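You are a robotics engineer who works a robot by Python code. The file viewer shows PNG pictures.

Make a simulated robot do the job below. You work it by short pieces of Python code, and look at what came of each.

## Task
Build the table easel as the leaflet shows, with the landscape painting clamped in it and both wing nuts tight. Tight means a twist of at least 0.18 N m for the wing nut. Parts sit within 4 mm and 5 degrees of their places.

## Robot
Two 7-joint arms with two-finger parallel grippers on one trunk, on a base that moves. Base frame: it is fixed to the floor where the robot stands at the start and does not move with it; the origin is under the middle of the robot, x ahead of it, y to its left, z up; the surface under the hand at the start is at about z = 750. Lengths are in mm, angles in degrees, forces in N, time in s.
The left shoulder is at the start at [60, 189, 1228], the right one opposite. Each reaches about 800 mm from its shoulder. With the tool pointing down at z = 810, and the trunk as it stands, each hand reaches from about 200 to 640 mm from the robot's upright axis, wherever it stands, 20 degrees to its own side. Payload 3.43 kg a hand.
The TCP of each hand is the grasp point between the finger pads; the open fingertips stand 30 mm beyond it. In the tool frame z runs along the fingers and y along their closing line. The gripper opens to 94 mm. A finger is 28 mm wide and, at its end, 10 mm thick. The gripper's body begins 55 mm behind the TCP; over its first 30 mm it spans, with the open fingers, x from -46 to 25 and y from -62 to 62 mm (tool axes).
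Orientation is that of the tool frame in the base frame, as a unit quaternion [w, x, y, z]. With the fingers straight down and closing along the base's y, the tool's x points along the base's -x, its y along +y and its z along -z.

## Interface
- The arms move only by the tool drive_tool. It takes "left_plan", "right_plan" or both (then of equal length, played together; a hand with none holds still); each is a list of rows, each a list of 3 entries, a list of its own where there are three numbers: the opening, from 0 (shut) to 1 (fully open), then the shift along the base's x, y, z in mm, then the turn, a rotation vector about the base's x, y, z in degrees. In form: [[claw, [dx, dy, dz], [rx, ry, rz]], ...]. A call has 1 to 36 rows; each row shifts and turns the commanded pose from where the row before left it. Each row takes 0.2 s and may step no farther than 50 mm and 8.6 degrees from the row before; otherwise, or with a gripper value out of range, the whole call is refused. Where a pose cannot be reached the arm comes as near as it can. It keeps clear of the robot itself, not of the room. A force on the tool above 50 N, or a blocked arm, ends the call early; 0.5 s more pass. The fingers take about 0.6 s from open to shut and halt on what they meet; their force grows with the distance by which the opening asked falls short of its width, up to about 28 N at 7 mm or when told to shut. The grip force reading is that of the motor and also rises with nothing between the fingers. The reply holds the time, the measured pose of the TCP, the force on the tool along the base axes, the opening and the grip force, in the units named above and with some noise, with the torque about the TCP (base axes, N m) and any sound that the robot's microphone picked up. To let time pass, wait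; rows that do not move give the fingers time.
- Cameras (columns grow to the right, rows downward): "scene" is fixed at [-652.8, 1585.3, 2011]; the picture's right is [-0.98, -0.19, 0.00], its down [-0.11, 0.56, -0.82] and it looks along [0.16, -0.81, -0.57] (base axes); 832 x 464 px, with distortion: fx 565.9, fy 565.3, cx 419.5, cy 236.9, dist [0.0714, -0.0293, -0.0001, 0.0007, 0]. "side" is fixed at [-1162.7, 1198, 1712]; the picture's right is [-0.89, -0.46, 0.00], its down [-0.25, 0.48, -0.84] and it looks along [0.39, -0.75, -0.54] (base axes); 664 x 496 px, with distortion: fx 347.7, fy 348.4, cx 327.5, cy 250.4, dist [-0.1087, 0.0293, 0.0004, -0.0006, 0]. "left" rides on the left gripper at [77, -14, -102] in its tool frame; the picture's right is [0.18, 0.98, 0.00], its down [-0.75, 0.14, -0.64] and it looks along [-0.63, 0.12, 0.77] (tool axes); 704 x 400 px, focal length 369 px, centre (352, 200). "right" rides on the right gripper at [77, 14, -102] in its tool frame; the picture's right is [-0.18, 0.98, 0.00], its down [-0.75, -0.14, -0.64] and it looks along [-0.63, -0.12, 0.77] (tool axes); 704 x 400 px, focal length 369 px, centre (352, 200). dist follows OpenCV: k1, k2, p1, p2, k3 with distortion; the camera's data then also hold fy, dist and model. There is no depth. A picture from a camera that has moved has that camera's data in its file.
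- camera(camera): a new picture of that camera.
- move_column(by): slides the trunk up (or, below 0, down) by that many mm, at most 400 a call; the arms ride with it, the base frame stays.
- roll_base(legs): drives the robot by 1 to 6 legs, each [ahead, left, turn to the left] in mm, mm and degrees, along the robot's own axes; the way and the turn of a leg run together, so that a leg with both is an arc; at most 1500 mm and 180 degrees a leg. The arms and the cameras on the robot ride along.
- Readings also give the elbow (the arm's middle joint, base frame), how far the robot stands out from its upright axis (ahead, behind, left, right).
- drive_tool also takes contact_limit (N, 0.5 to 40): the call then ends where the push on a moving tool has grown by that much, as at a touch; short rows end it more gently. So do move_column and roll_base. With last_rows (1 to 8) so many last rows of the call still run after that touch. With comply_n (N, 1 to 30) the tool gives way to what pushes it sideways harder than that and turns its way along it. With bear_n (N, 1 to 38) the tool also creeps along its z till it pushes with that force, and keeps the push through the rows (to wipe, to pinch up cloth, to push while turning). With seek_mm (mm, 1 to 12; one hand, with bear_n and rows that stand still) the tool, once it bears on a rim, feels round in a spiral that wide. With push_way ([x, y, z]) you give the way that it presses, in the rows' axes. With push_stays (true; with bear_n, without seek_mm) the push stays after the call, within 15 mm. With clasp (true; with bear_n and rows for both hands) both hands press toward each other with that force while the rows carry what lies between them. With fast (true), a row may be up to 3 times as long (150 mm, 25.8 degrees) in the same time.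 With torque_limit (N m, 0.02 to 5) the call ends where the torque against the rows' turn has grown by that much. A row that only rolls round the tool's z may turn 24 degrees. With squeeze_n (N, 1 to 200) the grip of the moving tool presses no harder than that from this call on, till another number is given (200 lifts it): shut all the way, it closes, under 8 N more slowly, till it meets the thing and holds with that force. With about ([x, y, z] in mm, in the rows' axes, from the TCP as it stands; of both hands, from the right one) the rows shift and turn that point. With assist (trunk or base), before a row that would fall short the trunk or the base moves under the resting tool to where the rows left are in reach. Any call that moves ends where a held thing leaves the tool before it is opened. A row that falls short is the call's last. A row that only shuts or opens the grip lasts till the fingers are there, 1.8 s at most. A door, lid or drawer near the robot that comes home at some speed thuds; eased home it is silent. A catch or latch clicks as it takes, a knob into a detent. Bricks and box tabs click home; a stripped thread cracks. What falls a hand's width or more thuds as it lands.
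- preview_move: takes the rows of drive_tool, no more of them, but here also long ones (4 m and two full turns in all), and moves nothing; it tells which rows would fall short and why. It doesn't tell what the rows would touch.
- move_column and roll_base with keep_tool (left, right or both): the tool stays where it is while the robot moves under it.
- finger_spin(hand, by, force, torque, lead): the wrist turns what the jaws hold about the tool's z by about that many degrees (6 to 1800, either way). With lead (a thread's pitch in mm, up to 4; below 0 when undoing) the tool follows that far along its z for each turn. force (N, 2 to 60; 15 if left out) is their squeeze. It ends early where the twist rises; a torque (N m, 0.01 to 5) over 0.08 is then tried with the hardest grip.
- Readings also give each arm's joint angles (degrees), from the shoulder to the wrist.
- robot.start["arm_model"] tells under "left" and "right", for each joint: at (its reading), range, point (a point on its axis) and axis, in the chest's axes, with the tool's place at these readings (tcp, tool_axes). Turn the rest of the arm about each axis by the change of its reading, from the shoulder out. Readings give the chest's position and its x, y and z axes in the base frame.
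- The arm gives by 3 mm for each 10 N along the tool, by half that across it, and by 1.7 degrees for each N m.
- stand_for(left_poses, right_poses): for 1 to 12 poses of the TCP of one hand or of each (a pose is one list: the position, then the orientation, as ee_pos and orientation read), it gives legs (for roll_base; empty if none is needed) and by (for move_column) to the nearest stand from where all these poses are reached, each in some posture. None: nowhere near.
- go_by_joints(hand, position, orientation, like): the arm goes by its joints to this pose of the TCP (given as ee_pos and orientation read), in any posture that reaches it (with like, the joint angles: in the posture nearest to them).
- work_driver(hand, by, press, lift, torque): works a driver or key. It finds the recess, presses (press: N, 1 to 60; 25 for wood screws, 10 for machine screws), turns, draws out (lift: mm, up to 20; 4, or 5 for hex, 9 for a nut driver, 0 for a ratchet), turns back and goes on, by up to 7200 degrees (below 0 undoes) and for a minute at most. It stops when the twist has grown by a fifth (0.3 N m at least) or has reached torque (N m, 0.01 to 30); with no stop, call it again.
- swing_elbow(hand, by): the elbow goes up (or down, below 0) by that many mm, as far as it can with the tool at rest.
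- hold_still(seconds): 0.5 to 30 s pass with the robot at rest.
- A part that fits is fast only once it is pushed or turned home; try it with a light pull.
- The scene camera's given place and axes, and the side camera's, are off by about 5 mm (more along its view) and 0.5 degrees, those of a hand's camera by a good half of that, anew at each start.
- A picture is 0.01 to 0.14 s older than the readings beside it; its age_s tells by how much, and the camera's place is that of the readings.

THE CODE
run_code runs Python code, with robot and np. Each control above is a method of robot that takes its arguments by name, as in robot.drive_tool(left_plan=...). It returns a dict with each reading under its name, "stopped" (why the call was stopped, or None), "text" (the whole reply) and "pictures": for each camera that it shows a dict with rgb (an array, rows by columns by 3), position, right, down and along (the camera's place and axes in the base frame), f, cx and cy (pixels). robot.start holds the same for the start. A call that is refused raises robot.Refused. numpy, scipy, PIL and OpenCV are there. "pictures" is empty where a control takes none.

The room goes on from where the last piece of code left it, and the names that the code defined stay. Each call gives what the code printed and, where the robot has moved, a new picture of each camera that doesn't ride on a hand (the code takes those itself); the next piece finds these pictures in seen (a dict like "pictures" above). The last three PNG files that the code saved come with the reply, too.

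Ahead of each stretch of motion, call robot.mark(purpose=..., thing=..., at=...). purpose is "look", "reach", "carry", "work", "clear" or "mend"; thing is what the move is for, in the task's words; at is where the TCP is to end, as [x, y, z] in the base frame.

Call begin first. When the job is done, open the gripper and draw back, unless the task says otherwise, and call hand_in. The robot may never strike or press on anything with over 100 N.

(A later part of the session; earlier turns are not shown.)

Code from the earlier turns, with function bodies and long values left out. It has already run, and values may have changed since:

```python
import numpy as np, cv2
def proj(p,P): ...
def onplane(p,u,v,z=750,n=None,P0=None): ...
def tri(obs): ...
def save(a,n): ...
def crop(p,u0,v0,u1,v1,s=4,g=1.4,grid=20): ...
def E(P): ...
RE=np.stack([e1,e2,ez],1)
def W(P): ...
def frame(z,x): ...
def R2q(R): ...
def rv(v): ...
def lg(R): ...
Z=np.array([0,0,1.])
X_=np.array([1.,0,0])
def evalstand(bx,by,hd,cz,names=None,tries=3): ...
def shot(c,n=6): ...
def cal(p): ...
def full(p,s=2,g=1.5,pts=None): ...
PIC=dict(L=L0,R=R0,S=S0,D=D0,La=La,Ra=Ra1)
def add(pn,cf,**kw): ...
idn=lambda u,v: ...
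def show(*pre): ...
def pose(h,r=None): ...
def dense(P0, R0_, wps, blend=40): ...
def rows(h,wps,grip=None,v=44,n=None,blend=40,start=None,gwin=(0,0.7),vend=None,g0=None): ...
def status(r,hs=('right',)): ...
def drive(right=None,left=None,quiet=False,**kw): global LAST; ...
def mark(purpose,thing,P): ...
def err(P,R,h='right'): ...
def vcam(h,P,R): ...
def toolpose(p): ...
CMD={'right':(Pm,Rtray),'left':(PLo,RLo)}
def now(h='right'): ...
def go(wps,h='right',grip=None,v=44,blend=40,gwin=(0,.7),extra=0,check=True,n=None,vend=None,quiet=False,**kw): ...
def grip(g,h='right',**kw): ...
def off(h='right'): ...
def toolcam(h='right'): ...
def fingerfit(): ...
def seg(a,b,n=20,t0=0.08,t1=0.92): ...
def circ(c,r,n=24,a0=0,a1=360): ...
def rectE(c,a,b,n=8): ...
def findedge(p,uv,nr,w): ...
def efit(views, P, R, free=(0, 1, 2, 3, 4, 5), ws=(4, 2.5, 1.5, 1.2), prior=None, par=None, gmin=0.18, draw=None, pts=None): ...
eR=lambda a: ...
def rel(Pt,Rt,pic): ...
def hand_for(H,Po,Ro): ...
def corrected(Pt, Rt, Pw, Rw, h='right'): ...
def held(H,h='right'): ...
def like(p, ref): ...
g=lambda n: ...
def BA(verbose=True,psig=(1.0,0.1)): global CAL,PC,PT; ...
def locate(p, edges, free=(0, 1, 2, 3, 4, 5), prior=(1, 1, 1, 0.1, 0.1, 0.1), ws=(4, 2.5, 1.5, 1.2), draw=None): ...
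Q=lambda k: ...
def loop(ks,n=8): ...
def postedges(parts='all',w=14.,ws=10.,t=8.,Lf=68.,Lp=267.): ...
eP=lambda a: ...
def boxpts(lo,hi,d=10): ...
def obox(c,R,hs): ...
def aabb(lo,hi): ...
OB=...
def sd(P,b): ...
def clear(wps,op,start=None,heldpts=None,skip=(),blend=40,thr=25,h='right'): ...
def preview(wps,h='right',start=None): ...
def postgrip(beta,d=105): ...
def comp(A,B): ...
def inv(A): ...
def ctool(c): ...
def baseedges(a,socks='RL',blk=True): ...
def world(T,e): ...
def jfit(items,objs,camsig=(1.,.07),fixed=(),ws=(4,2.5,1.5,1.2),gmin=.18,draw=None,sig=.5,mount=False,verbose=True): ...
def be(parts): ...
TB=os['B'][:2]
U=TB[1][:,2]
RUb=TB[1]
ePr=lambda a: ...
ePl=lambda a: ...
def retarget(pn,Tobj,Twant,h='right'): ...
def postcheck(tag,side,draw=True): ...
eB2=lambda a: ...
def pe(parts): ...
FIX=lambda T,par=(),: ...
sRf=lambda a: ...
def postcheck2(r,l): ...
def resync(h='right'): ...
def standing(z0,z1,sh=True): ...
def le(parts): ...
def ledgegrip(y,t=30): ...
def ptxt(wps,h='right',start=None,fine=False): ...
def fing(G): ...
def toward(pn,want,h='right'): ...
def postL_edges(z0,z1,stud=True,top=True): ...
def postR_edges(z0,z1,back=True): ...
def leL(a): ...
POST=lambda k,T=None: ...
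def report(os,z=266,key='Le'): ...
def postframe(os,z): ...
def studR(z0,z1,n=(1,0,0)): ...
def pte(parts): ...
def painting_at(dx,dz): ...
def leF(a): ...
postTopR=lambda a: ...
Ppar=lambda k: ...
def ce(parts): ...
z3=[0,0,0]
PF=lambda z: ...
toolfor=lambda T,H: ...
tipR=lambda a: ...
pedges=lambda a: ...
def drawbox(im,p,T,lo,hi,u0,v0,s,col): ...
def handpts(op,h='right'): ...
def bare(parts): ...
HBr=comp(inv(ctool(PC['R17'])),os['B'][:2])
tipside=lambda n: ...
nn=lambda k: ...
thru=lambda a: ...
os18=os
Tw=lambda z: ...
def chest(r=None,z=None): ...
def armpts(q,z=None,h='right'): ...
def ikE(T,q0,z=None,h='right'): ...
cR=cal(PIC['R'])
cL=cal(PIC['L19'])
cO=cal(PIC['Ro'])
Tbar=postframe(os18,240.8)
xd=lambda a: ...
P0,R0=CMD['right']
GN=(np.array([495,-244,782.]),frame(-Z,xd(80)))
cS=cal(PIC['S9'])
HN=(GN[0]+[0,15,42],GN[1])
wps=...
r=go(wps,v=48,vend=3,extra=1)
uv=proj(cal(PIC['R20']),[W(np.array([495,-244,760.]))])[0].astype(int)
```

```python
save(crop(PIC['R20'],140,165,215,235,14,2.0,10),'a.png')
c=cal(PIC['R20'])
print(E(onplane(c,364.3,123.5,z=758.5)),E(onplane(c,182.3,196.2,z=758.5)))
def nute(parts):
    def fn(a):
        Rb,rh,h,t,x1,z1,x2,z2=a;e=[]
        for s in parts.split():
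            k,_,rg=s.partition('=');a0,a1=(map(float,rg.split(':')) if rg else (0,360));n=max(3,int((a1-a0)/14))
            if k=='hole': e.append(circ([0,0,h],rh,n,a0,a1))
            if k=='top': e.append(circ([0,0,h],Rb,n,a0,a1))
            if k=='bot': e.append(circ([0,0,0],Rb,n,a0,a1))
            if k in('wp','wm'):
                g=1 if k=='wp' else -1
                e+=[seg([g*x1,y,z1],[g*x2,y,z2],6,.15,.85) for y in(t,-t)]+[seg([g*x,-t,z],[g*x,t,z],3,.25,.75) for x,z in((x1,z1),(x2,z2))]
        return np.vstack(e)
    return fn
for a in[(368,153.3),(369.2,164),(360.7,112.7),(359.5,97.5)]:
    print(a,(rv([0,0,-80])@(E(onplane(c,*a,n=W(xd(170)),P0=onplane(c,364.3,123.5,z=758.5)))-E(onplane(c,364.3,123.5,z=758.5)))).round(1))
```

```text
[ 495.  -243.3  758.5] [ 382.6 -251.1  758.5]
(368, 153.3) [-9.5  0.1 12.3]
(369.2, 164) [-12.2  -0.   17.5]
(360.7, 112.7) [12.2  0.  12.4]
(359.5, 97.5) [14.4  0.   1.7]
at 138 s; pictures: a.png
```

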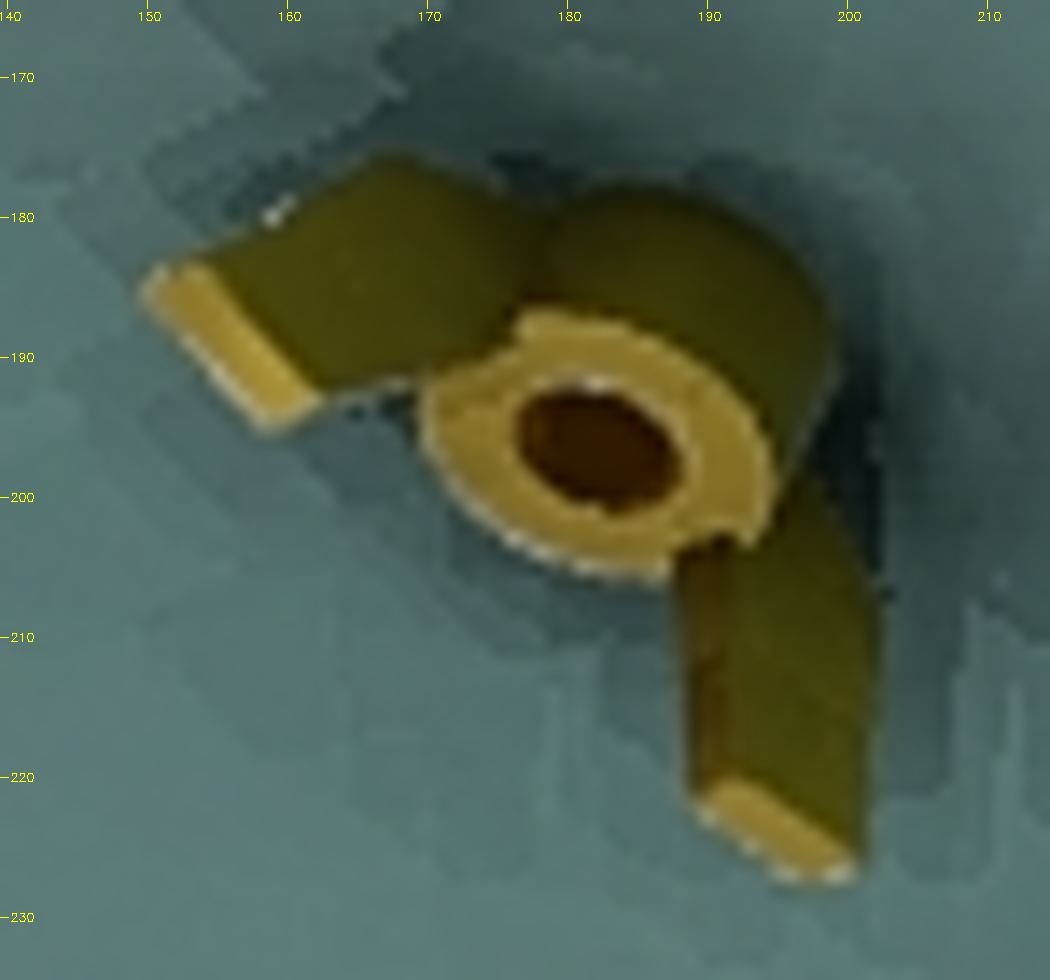

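```python
pn_=[7,3.3,8.5,1.6,11,19,18,19]
N1=(np.array([382.6,-251.1,750]),rv([0,0,97.3]));N2=(np.array([495,-243.3,750.]),rv([0,0,80]))
o1=jfit([('R20','N',nute('hole top=25:155 top=205:335 bot=250:330 wp wm'))],{'N':dict(T=N1,s=[1,1,.01,.01,.01,4],par=pn_,ps=[.5,.3,1,.3,1.5,1.5,1.5,1.5])},camsig=(.01,.001),ws=(4,2.5,1.5,1.2),draw=['R20'])
print(o1['N'][0].round(2),lg(o1['N'][1]).round(1),o1['N'][2].round(2))
import shutil;shutil.copy('e0.png','b.png')
o2n=jfit([('R20','N',nute('hole top=25:155 top=205:335 bot=30:70 bot=290:330 wp wm'))],{'N':dict(T=N2,s=[1,1,.01,.01,.01,4],par=o1['N'][2],ps=[.3,.2,.4,.2,.4,.4,.4,.4])},camsig=(.01,.001),ws=(4,2.5,1.5,1.2),draw=['R20'])
print(o2n['N'][0].round(2),lg(o2n['N'][1]).round(1),o2n['N'][2].round(2))
```

```text
med [('R20', 'N', 84, 0.07)]
  N [-0.07  0.19  0.    0.    0.    1.16  0.03 -0.15  0.18 -0.   -0.07 -0.25
 -0.47 -1.87] sd [0.11 0.2  0.01 0.01 0.01 0.35 0.09 0.06 0.22 0.08 0.13 0.26 0.18 0.27]
[ 382.42 -251.2   750.  ] [-0.   0.  98.5] [ 7.03  3.15  8.68  1.6  10.93 18.75 17.53 17.13]
med [('R20', 'N', 85, 0.16)]
  N [-0.01  0.03  0.    0.    0.   -1.6   0.01  0.08  0.19  0.31  0.09 -0.23
  0.19  0.08] sd [0.13 0.05 0.01 0.01 0.01 0.33 0.06 0.05 0.25 0.08 0.12 0.26 0.12 0.26]
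[ 494.97 -243.3   750.  ] [ 0.   0.  78.4] [ 7.04  3.22  8.88  1.91 11.02 18.52 17.73 17.21]
at 138 s; pictures: b.png, e0.png
```

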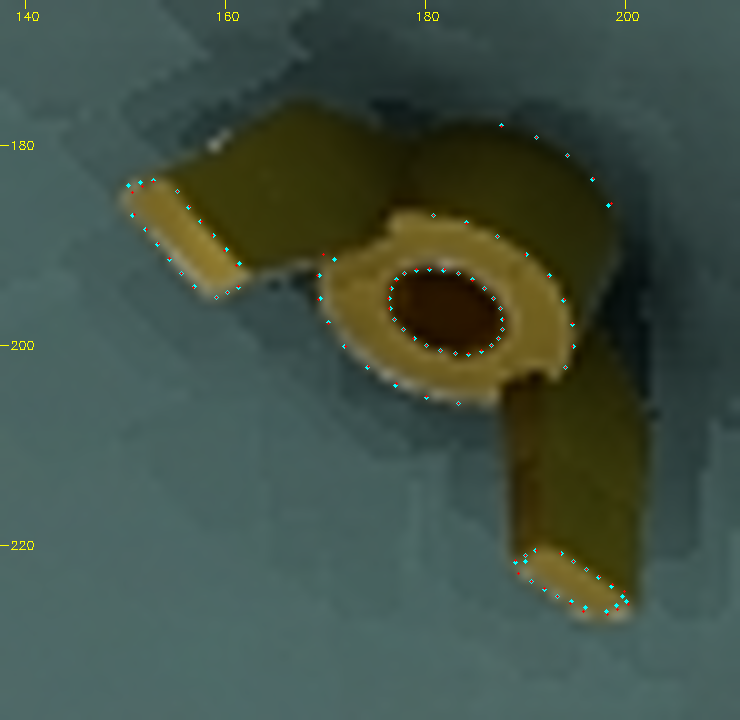

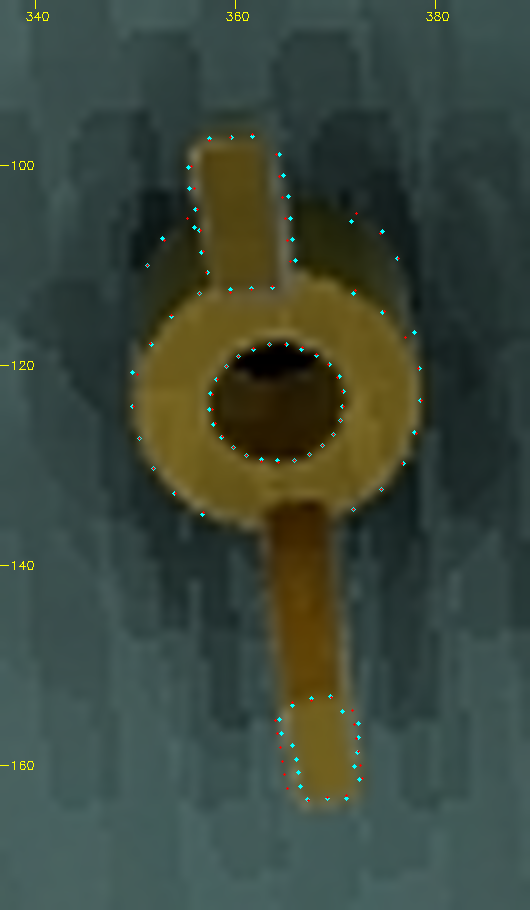

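```python
pnut=np.array([7.03,3.2,8.85,1.7,11,18.6,17.6,17.2]);N1=o1['N'][:2];N2=o2n['N'][:2]
GN=fing((N2[0]+[0,0,32.2],frame(-Z,N2[1][:,0])))
Gn=toward('R20',GN);print(Gn[0]-CMD['right'][0],lg(Gn[1]@CMD['right'][1].T))
mark('reach','wing nut',Gn[0])
r=go([(Gn[0]+[0,0,22],Gn[1],12),Gn],grip=26/94,v=16,gwin=(0,.6),extra=1)
print('elbow',E(np.array(r['right_elbow'])))
PIC['R21']=shot('right',8)
NE='hole top=25:155 top=205:335 wp wm'
def fitnut(n,T0,s=(1.5,1.5,1,.1,.1,3),parts=NE,ws=(6,4,2.5,1.5,1.2),draw=True):
    o=jfit([(n,'N',nute(parts))],{'N':dict(T=T0,s=list(s),par=pnut,ps=[.03,.05,.01,.1,.1,.1,.1,.1])},camsig=(.01,.001),ws=ws,draw=[n] if draw else None)
    d=comp(inv(ctool(PC[n])),o['N'][:2]);print('nut in tool',d[0].round(2),'axis',np.degrees(d[1][:2,2]).round(1),'yaw',np.degrees(np.arctan2(d[1][1,0],d[1][0,0])).round(1));return d
d=fitnut('R21',N2)
save(full(PIC['R21']),'a.png')
```

```text
[  1.2946892  -12.56917736 -41.42307681] [ 0.28315617 -0.26481301 -1.72326666]
t 139.2 stopped: None
right P [ 496.  -241.2  782.6] z [ 0.002  0.004 -1.   ] x [0.2   0.98  0.004] F [-0.1  0.3  0.2] T [-0.02  0.01  0.  ] open 25.9 0.0 q [69.1, 79.9, 41.4, 58.5, 38.1, 0.3, 24.0]
chest z 1343.7 right joints allow a turn about the tool's z of: [270.0, -360.0]
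elbow [ 465.5 -218.4 1260.9]
med [('R21', 'N', 79, 0.15)]
  N [ 0.74 -0.36  0.59 -0.01  0.01  0.9  -0.    0.05  0.    0.03  0.03 -0.03
  0.01  0.03] sd [0.34 0.08 0.53 0.1  0.1  0.19 0.03 0.03 0.01 0.04 0.08 0.09 0.08 0.09]
nut in tool [-0.8  -0.37 31.57] axis [ 0.2 -0.1] yaw -0.9
at 139 s; pictures: scene, side, e0.png, a.png
```

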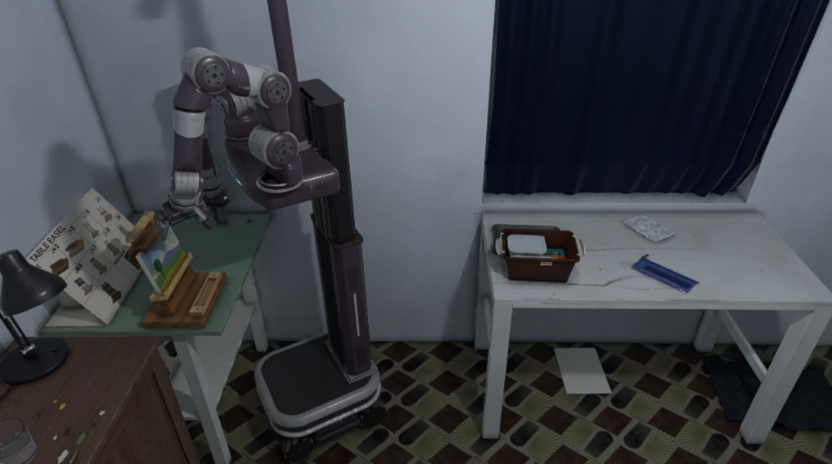

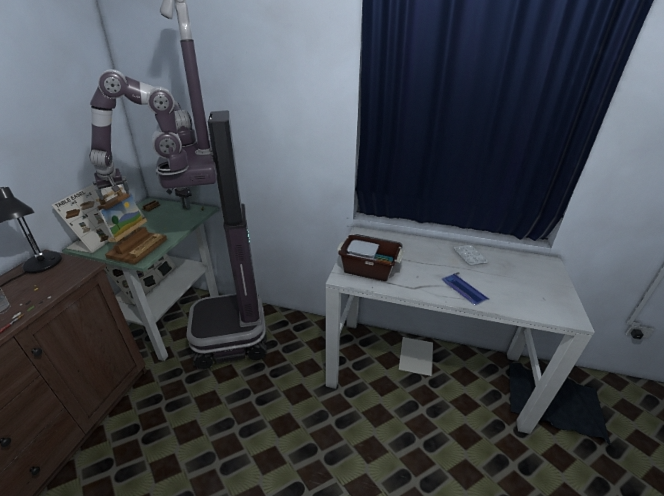

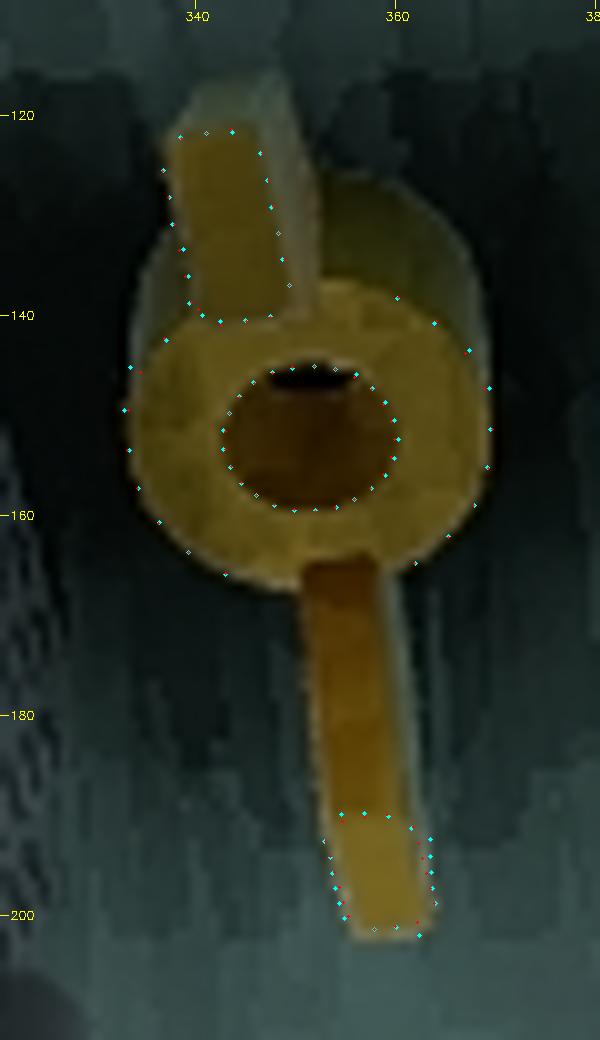

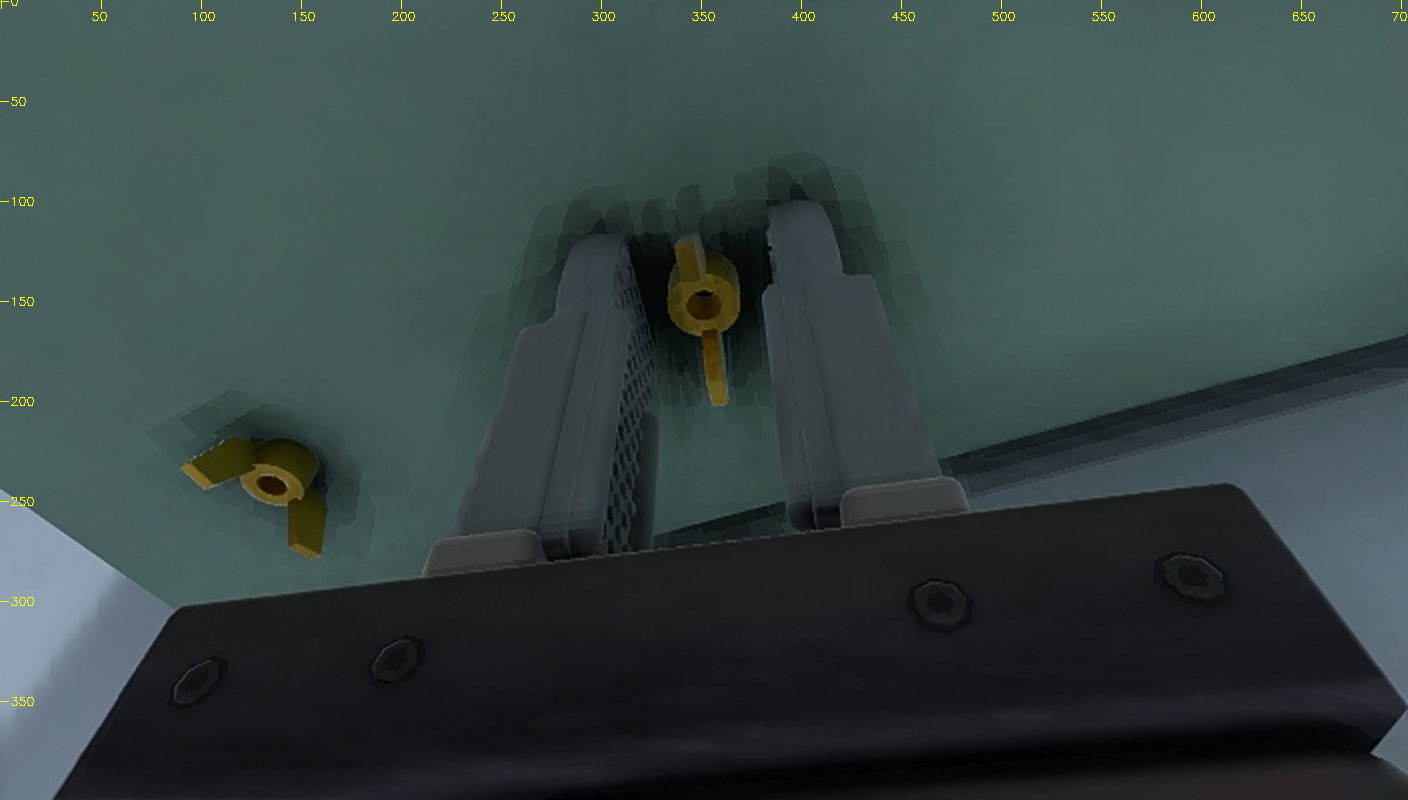

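```python
dl=CMD['right'][1]@np.array([-.8,-.75,-.2])
r=drive(right=[[21/94,(RE@dl).tolist(),z3],[16/94,z3,z3],[10/94,z3,z3],[4/94,z3,z3],[4/94,z3,z3]])
CMD['right']=(CMD['right'][0]+dl,CMD['right'][1])
PIC['R22']=shot('right',8)
HN_=fitnut('R22',comp(ctool(cal(PIC['R22'])),(np.array([0,.4,31.8]),d[1])),s=(1.5,1.5,.7,2,2,3),parts='hole top=215:250 top=290:335 top=25:50 wp wm')
save(crop(PIC['R22'],300,95,410,225,8,2),'a.png')
```

```text
t 140.5 stopped: None
right P [ 495.5 -242.6  785.1] z [ 0.007  0.004 -1.   ] x [0.202 0.979 0.006] F [-0.4 -0.  -0.3] T [-0.03  0.02  0.02] open 12.5 28.0 q [69.5, 78.4, 44.7, 56.2, 38.0, 0.7, 23.8]
chest z 1343.7 right joints allow a turn about the tool's z of: [270.0, -360.0]
med [('R22', 'N', 66, 0.4)]
  N [-0.57  0.16  0.44  0.55  0.03 -0.63 -0.   -0.   -0.   -0.03  0.11  0.
 -0.03  0.05] sd [0.4  0.18 0.56 0.61 0.59 0.26 0.03 0.04 0.01 0.05 0.09 0.1  0.09 0.09]
nut in tool [-0.57  0.24 31.36] axis [0.3 0.4] yaw -0.2
at 141 s; pictures: scene, side, e0.png, a.png
```

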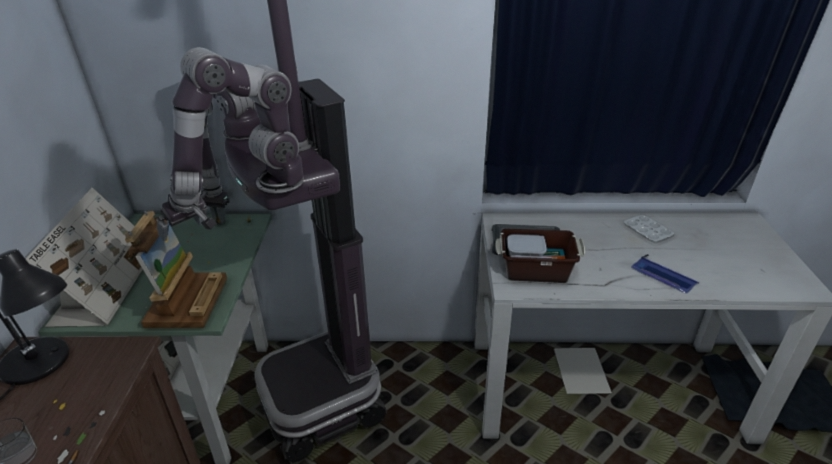

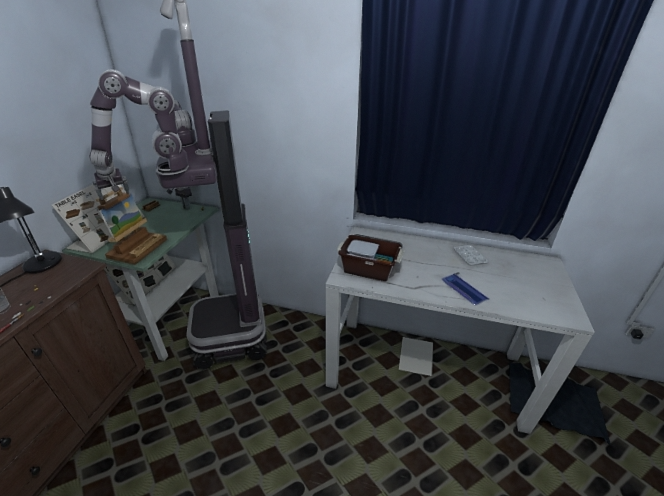

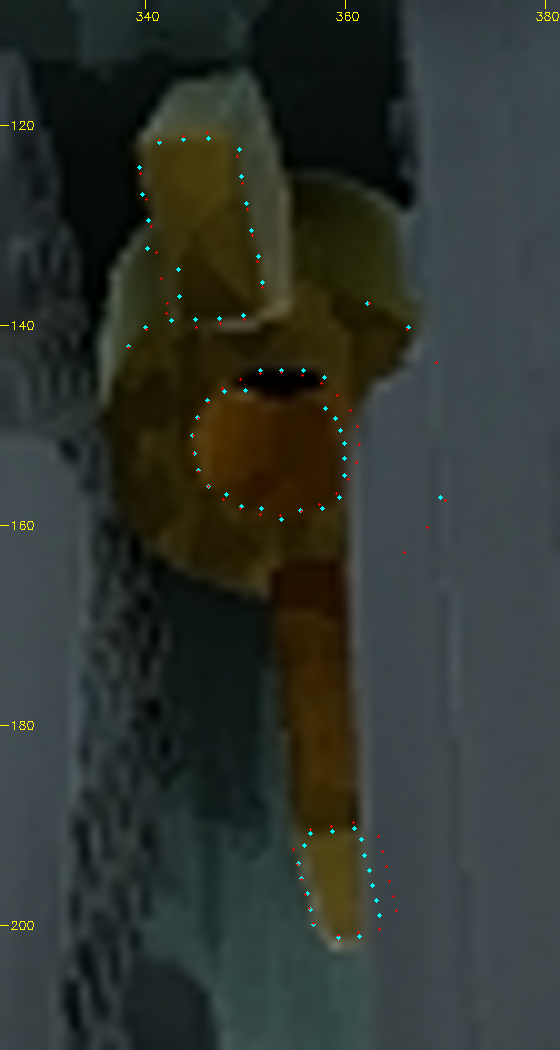

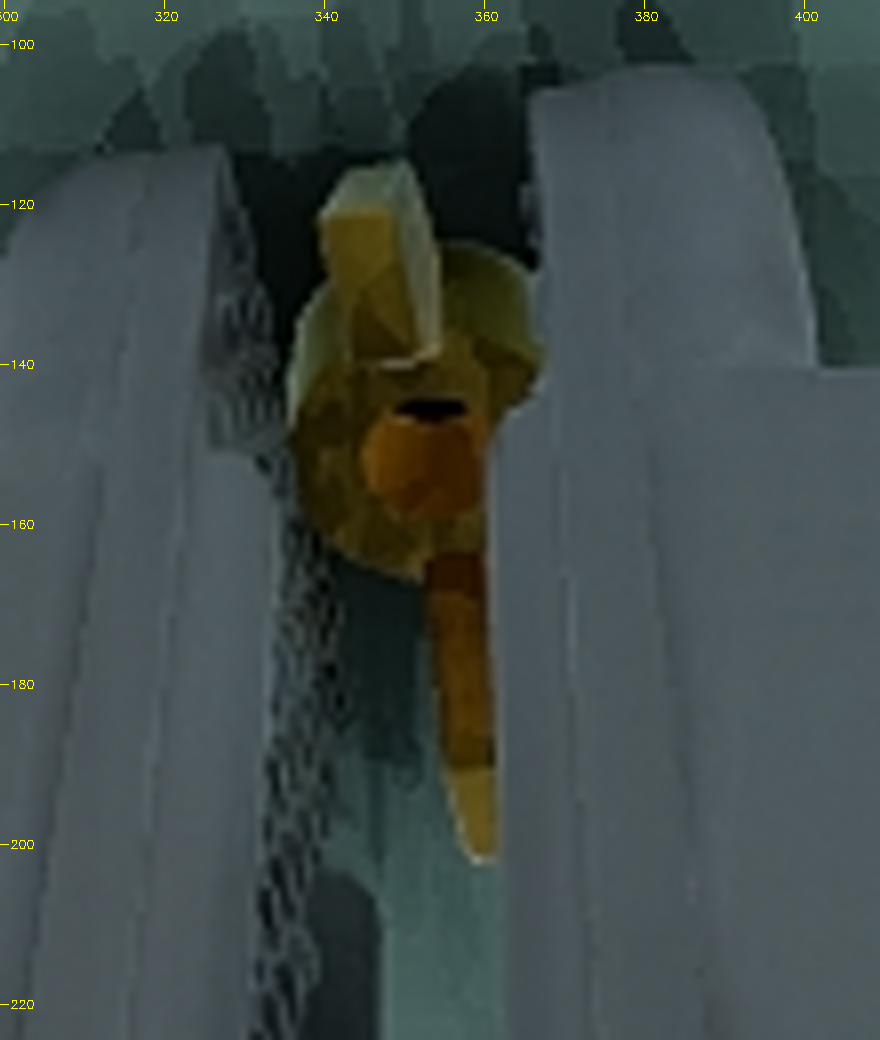

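```python
HNt=np.array([-.5,.35,31.5])
def stud(k,o=None):
    o=o or os18;ax=o[k][1][:,2];return o[k][0]+ax*293.,ax
def nutpose(k,h,ang,o=None,H=None):
    tip,ax=stud(k,o);R=frame(-ax,xd(ang));return (tip+ax*h-R@(HNt if H is None else H),R)
P0,R0=CMD['right'];OB.pop('nut2',None)
A1=nutpose('PL',38,318);A2=nutpose('PL',5,323)
wps=[(P0+[0,12,60],frame(-Z,xd(88)),40),(np.array([500,-130,1000.]),frame(-Z,xd(165)),90),(np.array([520,90,1150.]),frame(-Z-.08*X_,xd(245)),90),(A1[0],A1[1],22),A2]
pl=rows('right',wps,start=CMD['right'],v=49.5,vend=3.5);print(len(pl))
print(robot.preview_move(right_plan=pl)['text'])
heldN=HNt+boxpts([-18,-7,-19],[18,7,0],6)
clear(wps,14,heldpts=heldN,skip=('table',),thr=40)
for a in(323,233,143,53):
    T=nutpose('PL',0,a);q,e,m=ikE(T,[-12,34,27,86,10,40,-57-(a-270)],1343);print(a,q.round(0),round(e,2));clear([T],48,start=(T[0]+[0,0,1],T[1]),thr=90,skip=('painting','postL','postR','studL','studR','clampup','barup'))
```

```text
32
every row is in reach
clearance {'body-wall': (18.0, 0.0), 'held-studR': (37.7, 0.84), 'fingers-studR': (39.5, 0.83), 'held-studL': (3.8, 1.0), 'fingers-studL': (6.0, 1.0), 'held-barup': (18.0, 0.99), 'fingers-barup': (19.5, 0.99), 'held-postL': (28.7, 1.0), 'fingers-postL': (30.2, 0.99)}
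323 [ -18.   48.   12.   82.   10.   46. -103.] 0.0
clearance {}
233 [-18.  46.  15.  80.  10.  46. -14.] 0.0
clearance {}
143 [-18.  51.   6.  86.  11.  45.  77.] 0.01
clearance {'cam-otherhand': (81.2, 0.5)}
53 [-18.  47.  15.  80.  10.  46. 166.] 0.01
clearance {}
at 141 s; pictures: scene, side
```

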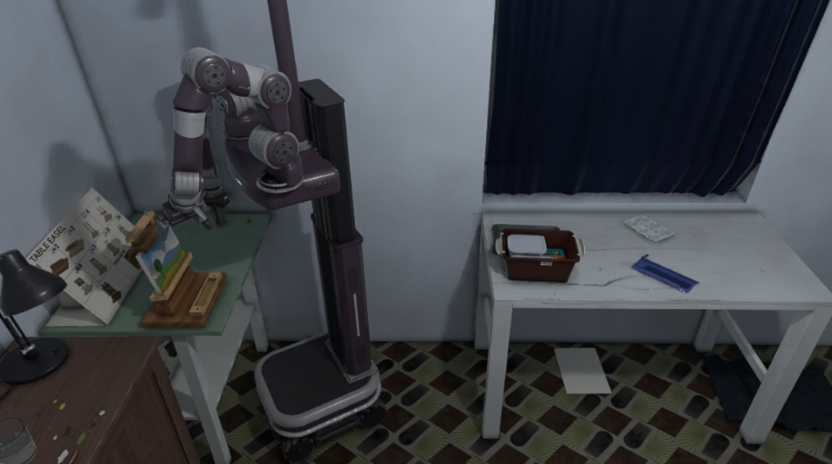

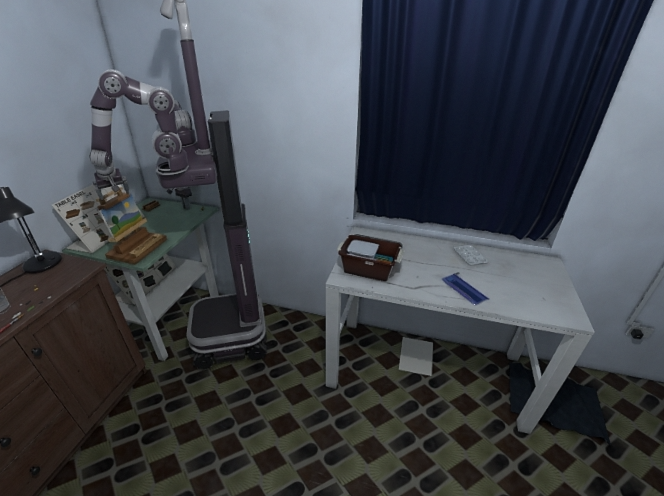

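```python
mark('carry','wing nut',nutpose('PL',0,323)[0])
r=go(wps,v=49.5,vend=3.5,extra=1)
off()
PIC['R23']=shot('right',8);PIC['L23']=shot('left',12)
save(full(PIC['R23']),'a.png');save(crop(PIC['L23'],360,150,440,230,12,1.5,10),'b.png');save(crop(PIC['R23'],300,70,410,225,7,1.6),'c.png')
```

```text
t 148.3 stopped: None
right P [ 536.4  298.1 1111. ] z [-0.176  0.007 -0.984] x [ 0.781 -0.608 -0.144] F [ 0.3 -0.5 -0.1] T [-0.04 -0.   -0.03] open 12.5 27.9 q [-17.6, 36.9, 35.2, 65.9, 10.2, 49.1, -102.5]
chest z 1349.5 right joints allow a turn about the tool's z of: [270.0, -70.0]
now [ 535.55  296.94 1111.64] off [-0.98 -0.4   0.21] [ 0.29 -0.04 -0.07]
at 148 s; pictures: scene, side, a.png, b.png, c.png
```

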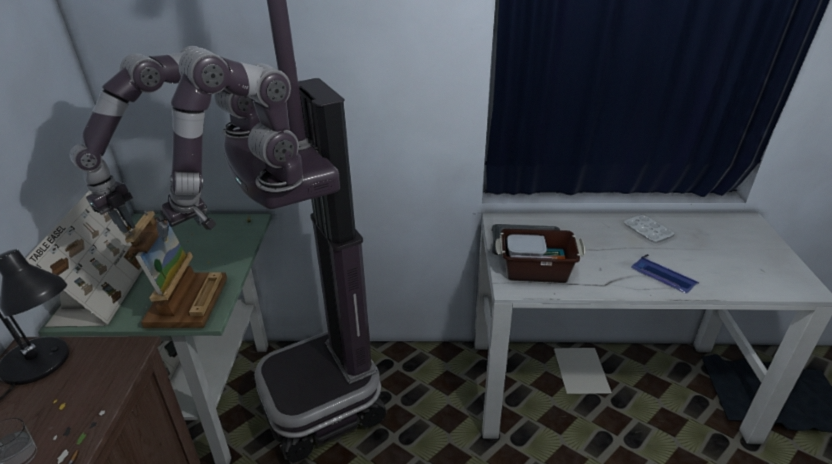

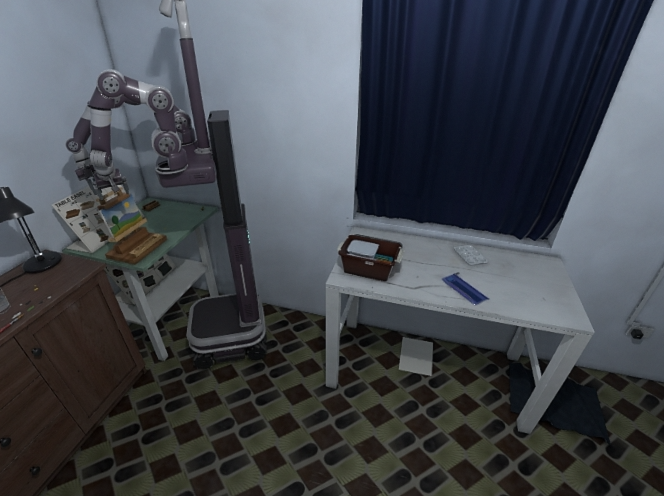

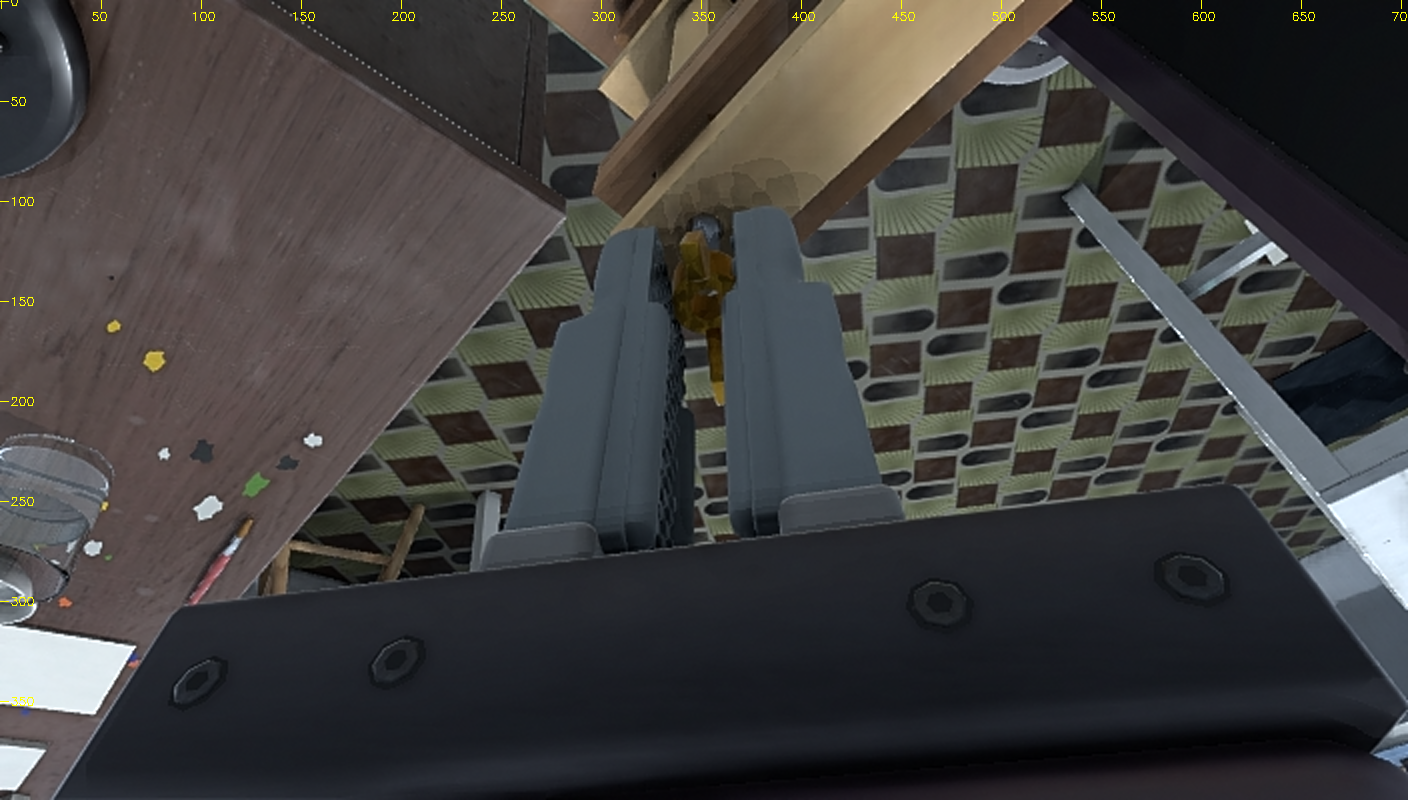

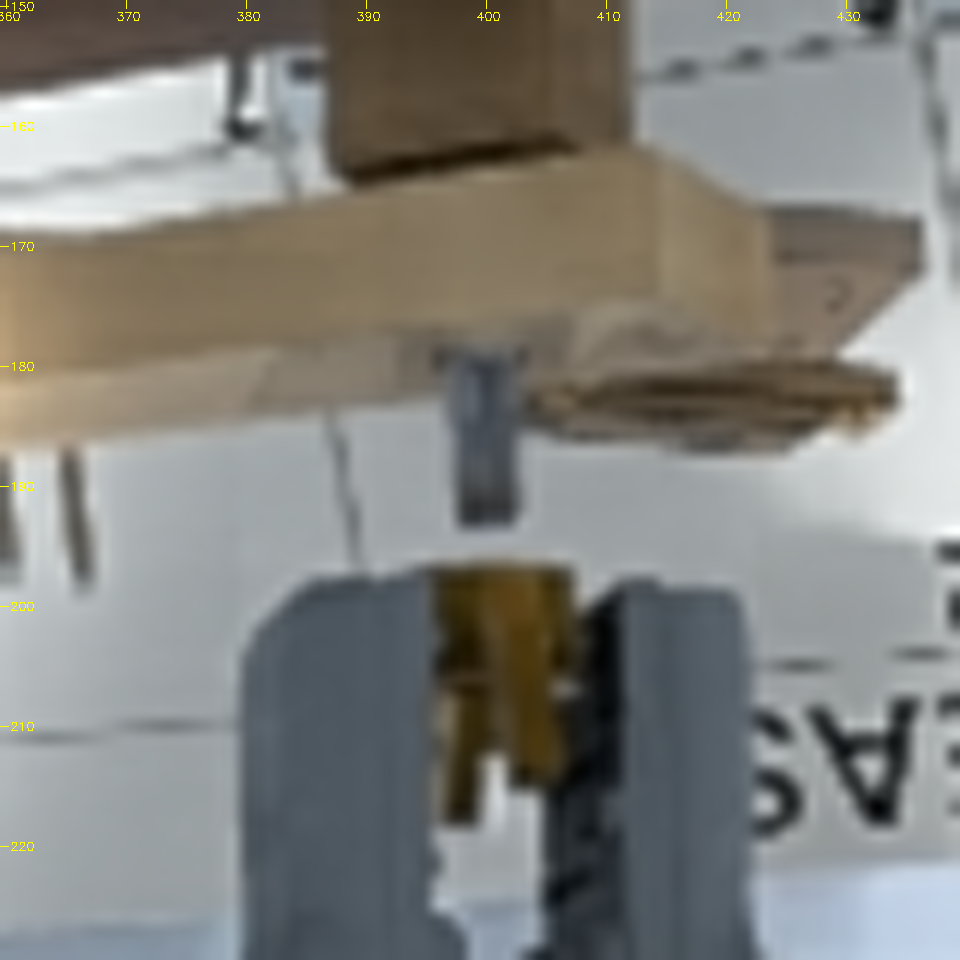

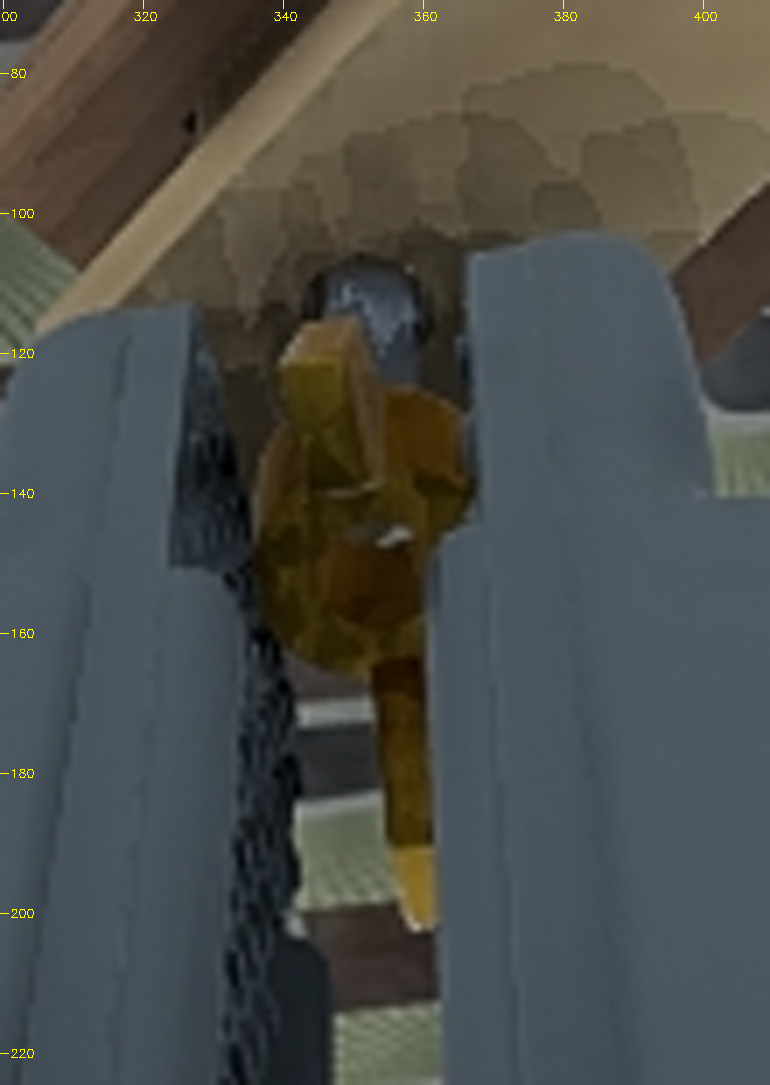

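```python
def camdir(n,T,z=0):
    v=T[1].T@(E(cal(PIC[n])['position'])-(T[0]+T[1][:,2]*z));return np.degrees(np.arctan2(v[1],v[0]))
def sil(a,r,z0,z1,sides=(1,-1),n=6): return np.vstack([seg(s*r*xd(a+90)+[0,0,z0],s*r*xd(a+90)+[0,0,z1],n,0,1) for s in sides])
def arc(a,r,z,w,n=7): return circ([0,0,z],r,n,a-w,a+w+2*w/(n-1))
nutR=lambda a:np.vstack([nute('hole=200:340 top=205:335 wp')(a),seg([-a[4],-a[3],a[5]],[-a[6],-a[3],a[7]],5)*[1,-1,1,1,1,1],seg([-a[4],1.2,a[5]],[-a[4],-.5,a[5]],2),seg([-a[6],1.2,a[7]],[-a[6],-.5,a[7]],2),arc(-35,a[0],0,18,4)])
Tn=comp(ctool(cal(PIC['R23'])),(HNt,np.diag([1.,-1,-1])))
TS=os18['PL'][:2]
aL=camdir('L23',Tn);aSL=camdir('L23',TS,290);aSR=camdir('R23',TS,290);print(aL,aSL,aSR)
nutR=lambda a:np.vstack([nute('hole=30:150 top=50:155 wp')(a),seg([-a[4],a[3],a[5]],[-a[6],a[3],a[7]],5),seg([-a[4],1.2,a[5]],[-a[4],-.5,a[5]],2),seg([-a[6],1.2,a[7]],[-a[6],-.5,a[7]],2),arc(-35,a[0],0,18,4)])
objs={'N':dict(T=Tn,s=[1,1,1,.4,.4,.5],par=pnut,ps=[.03,.05,.05,.1,.1,.1,.1,.1]),'PL':dict(T=TS,s=[.15,.15,.2,.2,.2,.3],par=[8,10,265.3,293],ps=[.1,.1,.5,.3]),'B':dict(T=Tbar,s=[.7,.7,.3,.15,.3,.4],par=os18['B'][2],ps=[.03,.03,.1,.1])}
it=[('R23','N',nutR),('L23','N',np.vstack([arc(aL+5,7,0,40),sil(aL,7,.3,1.2,(1,),2)])),
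    ('L23','PL',lambda a:np.vstack([sil(aSL,2.8,a[3]-10,a[3]-2.5,(-1,)),sil(aSL,2.8,a[3]-5,a[3]-2,(1,),4),seg(-1.2*xd(aSL+90)+[0,0,a[3]+.25],1.2*xd(aSL+90)+[0,0,a[3]+.25],3,0,1)])),('L23','PL',postL_edges(252,263,stud=False,top=False)),
    ('L23','B',bare('front=10:45 fbot=10:40 eLb vL')),
    ('R23','PL',np.vstack([sil(aSR,2.85,281,285,(-1,),5),sil(aSR,2.85,281,282.5,(1,),3)])),('R23','B',bare('back=5:55 front=-30:35')),('R23','B',lambda a:circ([0,55,0],a[0],12,aSR-85,aSR+85))]
os=jfit(it,objs,ws=(4,2.5,1.5,1.2),draw=['L23','R23'])
def nutrep(os,k):
    tip=os[k][0]+os[k][1][:,2]*os[k][2][3];N=os['N'];print('stud tip in nut',(N[1].T@(tip-N[0])).round(2),'axis',np.degrees((N[1].T@os[k][1][:,2])[:2]).round(2),'tip in B',(RUb.T@(tip-TB[0])).round(2))
nutrep(os,'PL');print(comp(inv(ctool(PC['R23'])),os['N'][:2])[0])
def overlay(n,it,os,box,s,f):
    p=PC[n];im=crop(p,*box,s=s,g=1.7,grid=10)
    for a,o,e in it:
        if a!=n: continue
        P,R,pa=os[o];e=e(pa) if callable(e) else e
        for q in proj(p,(P+e[:,:3]@R.T)@RE.T): cv2.circle(im,tuple(((q-box[:2]+.5)*s).astype(int).tolist()),2,(255,0,0),-1)
    save(im,f)
overlay('R23',it,os,(325,95,380,170),14,'a.png');overlay('L23',it,os,(380,165,425,215),20,'b.png')
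```

```text
-167.62118093298506 155.70621719714543 -47.75360878245886
med [('R23', 'N', 46, 0.33), ('L23', 'N', 9, 0.11), ('L23', 'PL', 13, 0.41), ('L23', 'PL', 40, 0.09), ('L23', 'B', 31, 0.22), ('R23', 'PL', 8, 0.47), ('R23', 'B', 21, 0.1), ('R23', 'B', 12, 0.37)]
  R23 [-0.03  0.23 -0.22  0.01  0.    0.02]
  L23 [-0.2   0.56 -0.55 -0.02  0.   -0.02]
  N [-0.61  0.13  0.06  0.29  0.22  0.13 -0.    0.   -0.01 -0.01 -0.   -0.01
  0.05  0.  ] sd [0.48 0.42 0.3  0.35 0.32 0.26 0.03 0.05 0.05 0.05 0.08 0.09 0.09 0.1 ]
  PL [-0.01  0.    0.06  0.02 -0.11 -0.04 -0.04 -0.08 -0.    0.14] sd [0.15 0.15 0.19 0.11 0.12 0.28 0.09 0.07 0.5  0.26]
  B [ 0.66 -0.34 -0.23  0.04 -0.11 -0.02 -0.   -0.01 -0.04 -0.02] sd [0.45 0.41 0.25 0.14 0.29 0.16 0.03 0.03 0.1  0.1 ]
stud tip in nut [ 0.86  0.19 -4.89] axis [-0.45  0.47] tip in B [  2.54  54.83 253.98]
[-1.09125683  0.23949006 31.73936191]
at 148 s; pictures: e1.png, a.png, b.png
```

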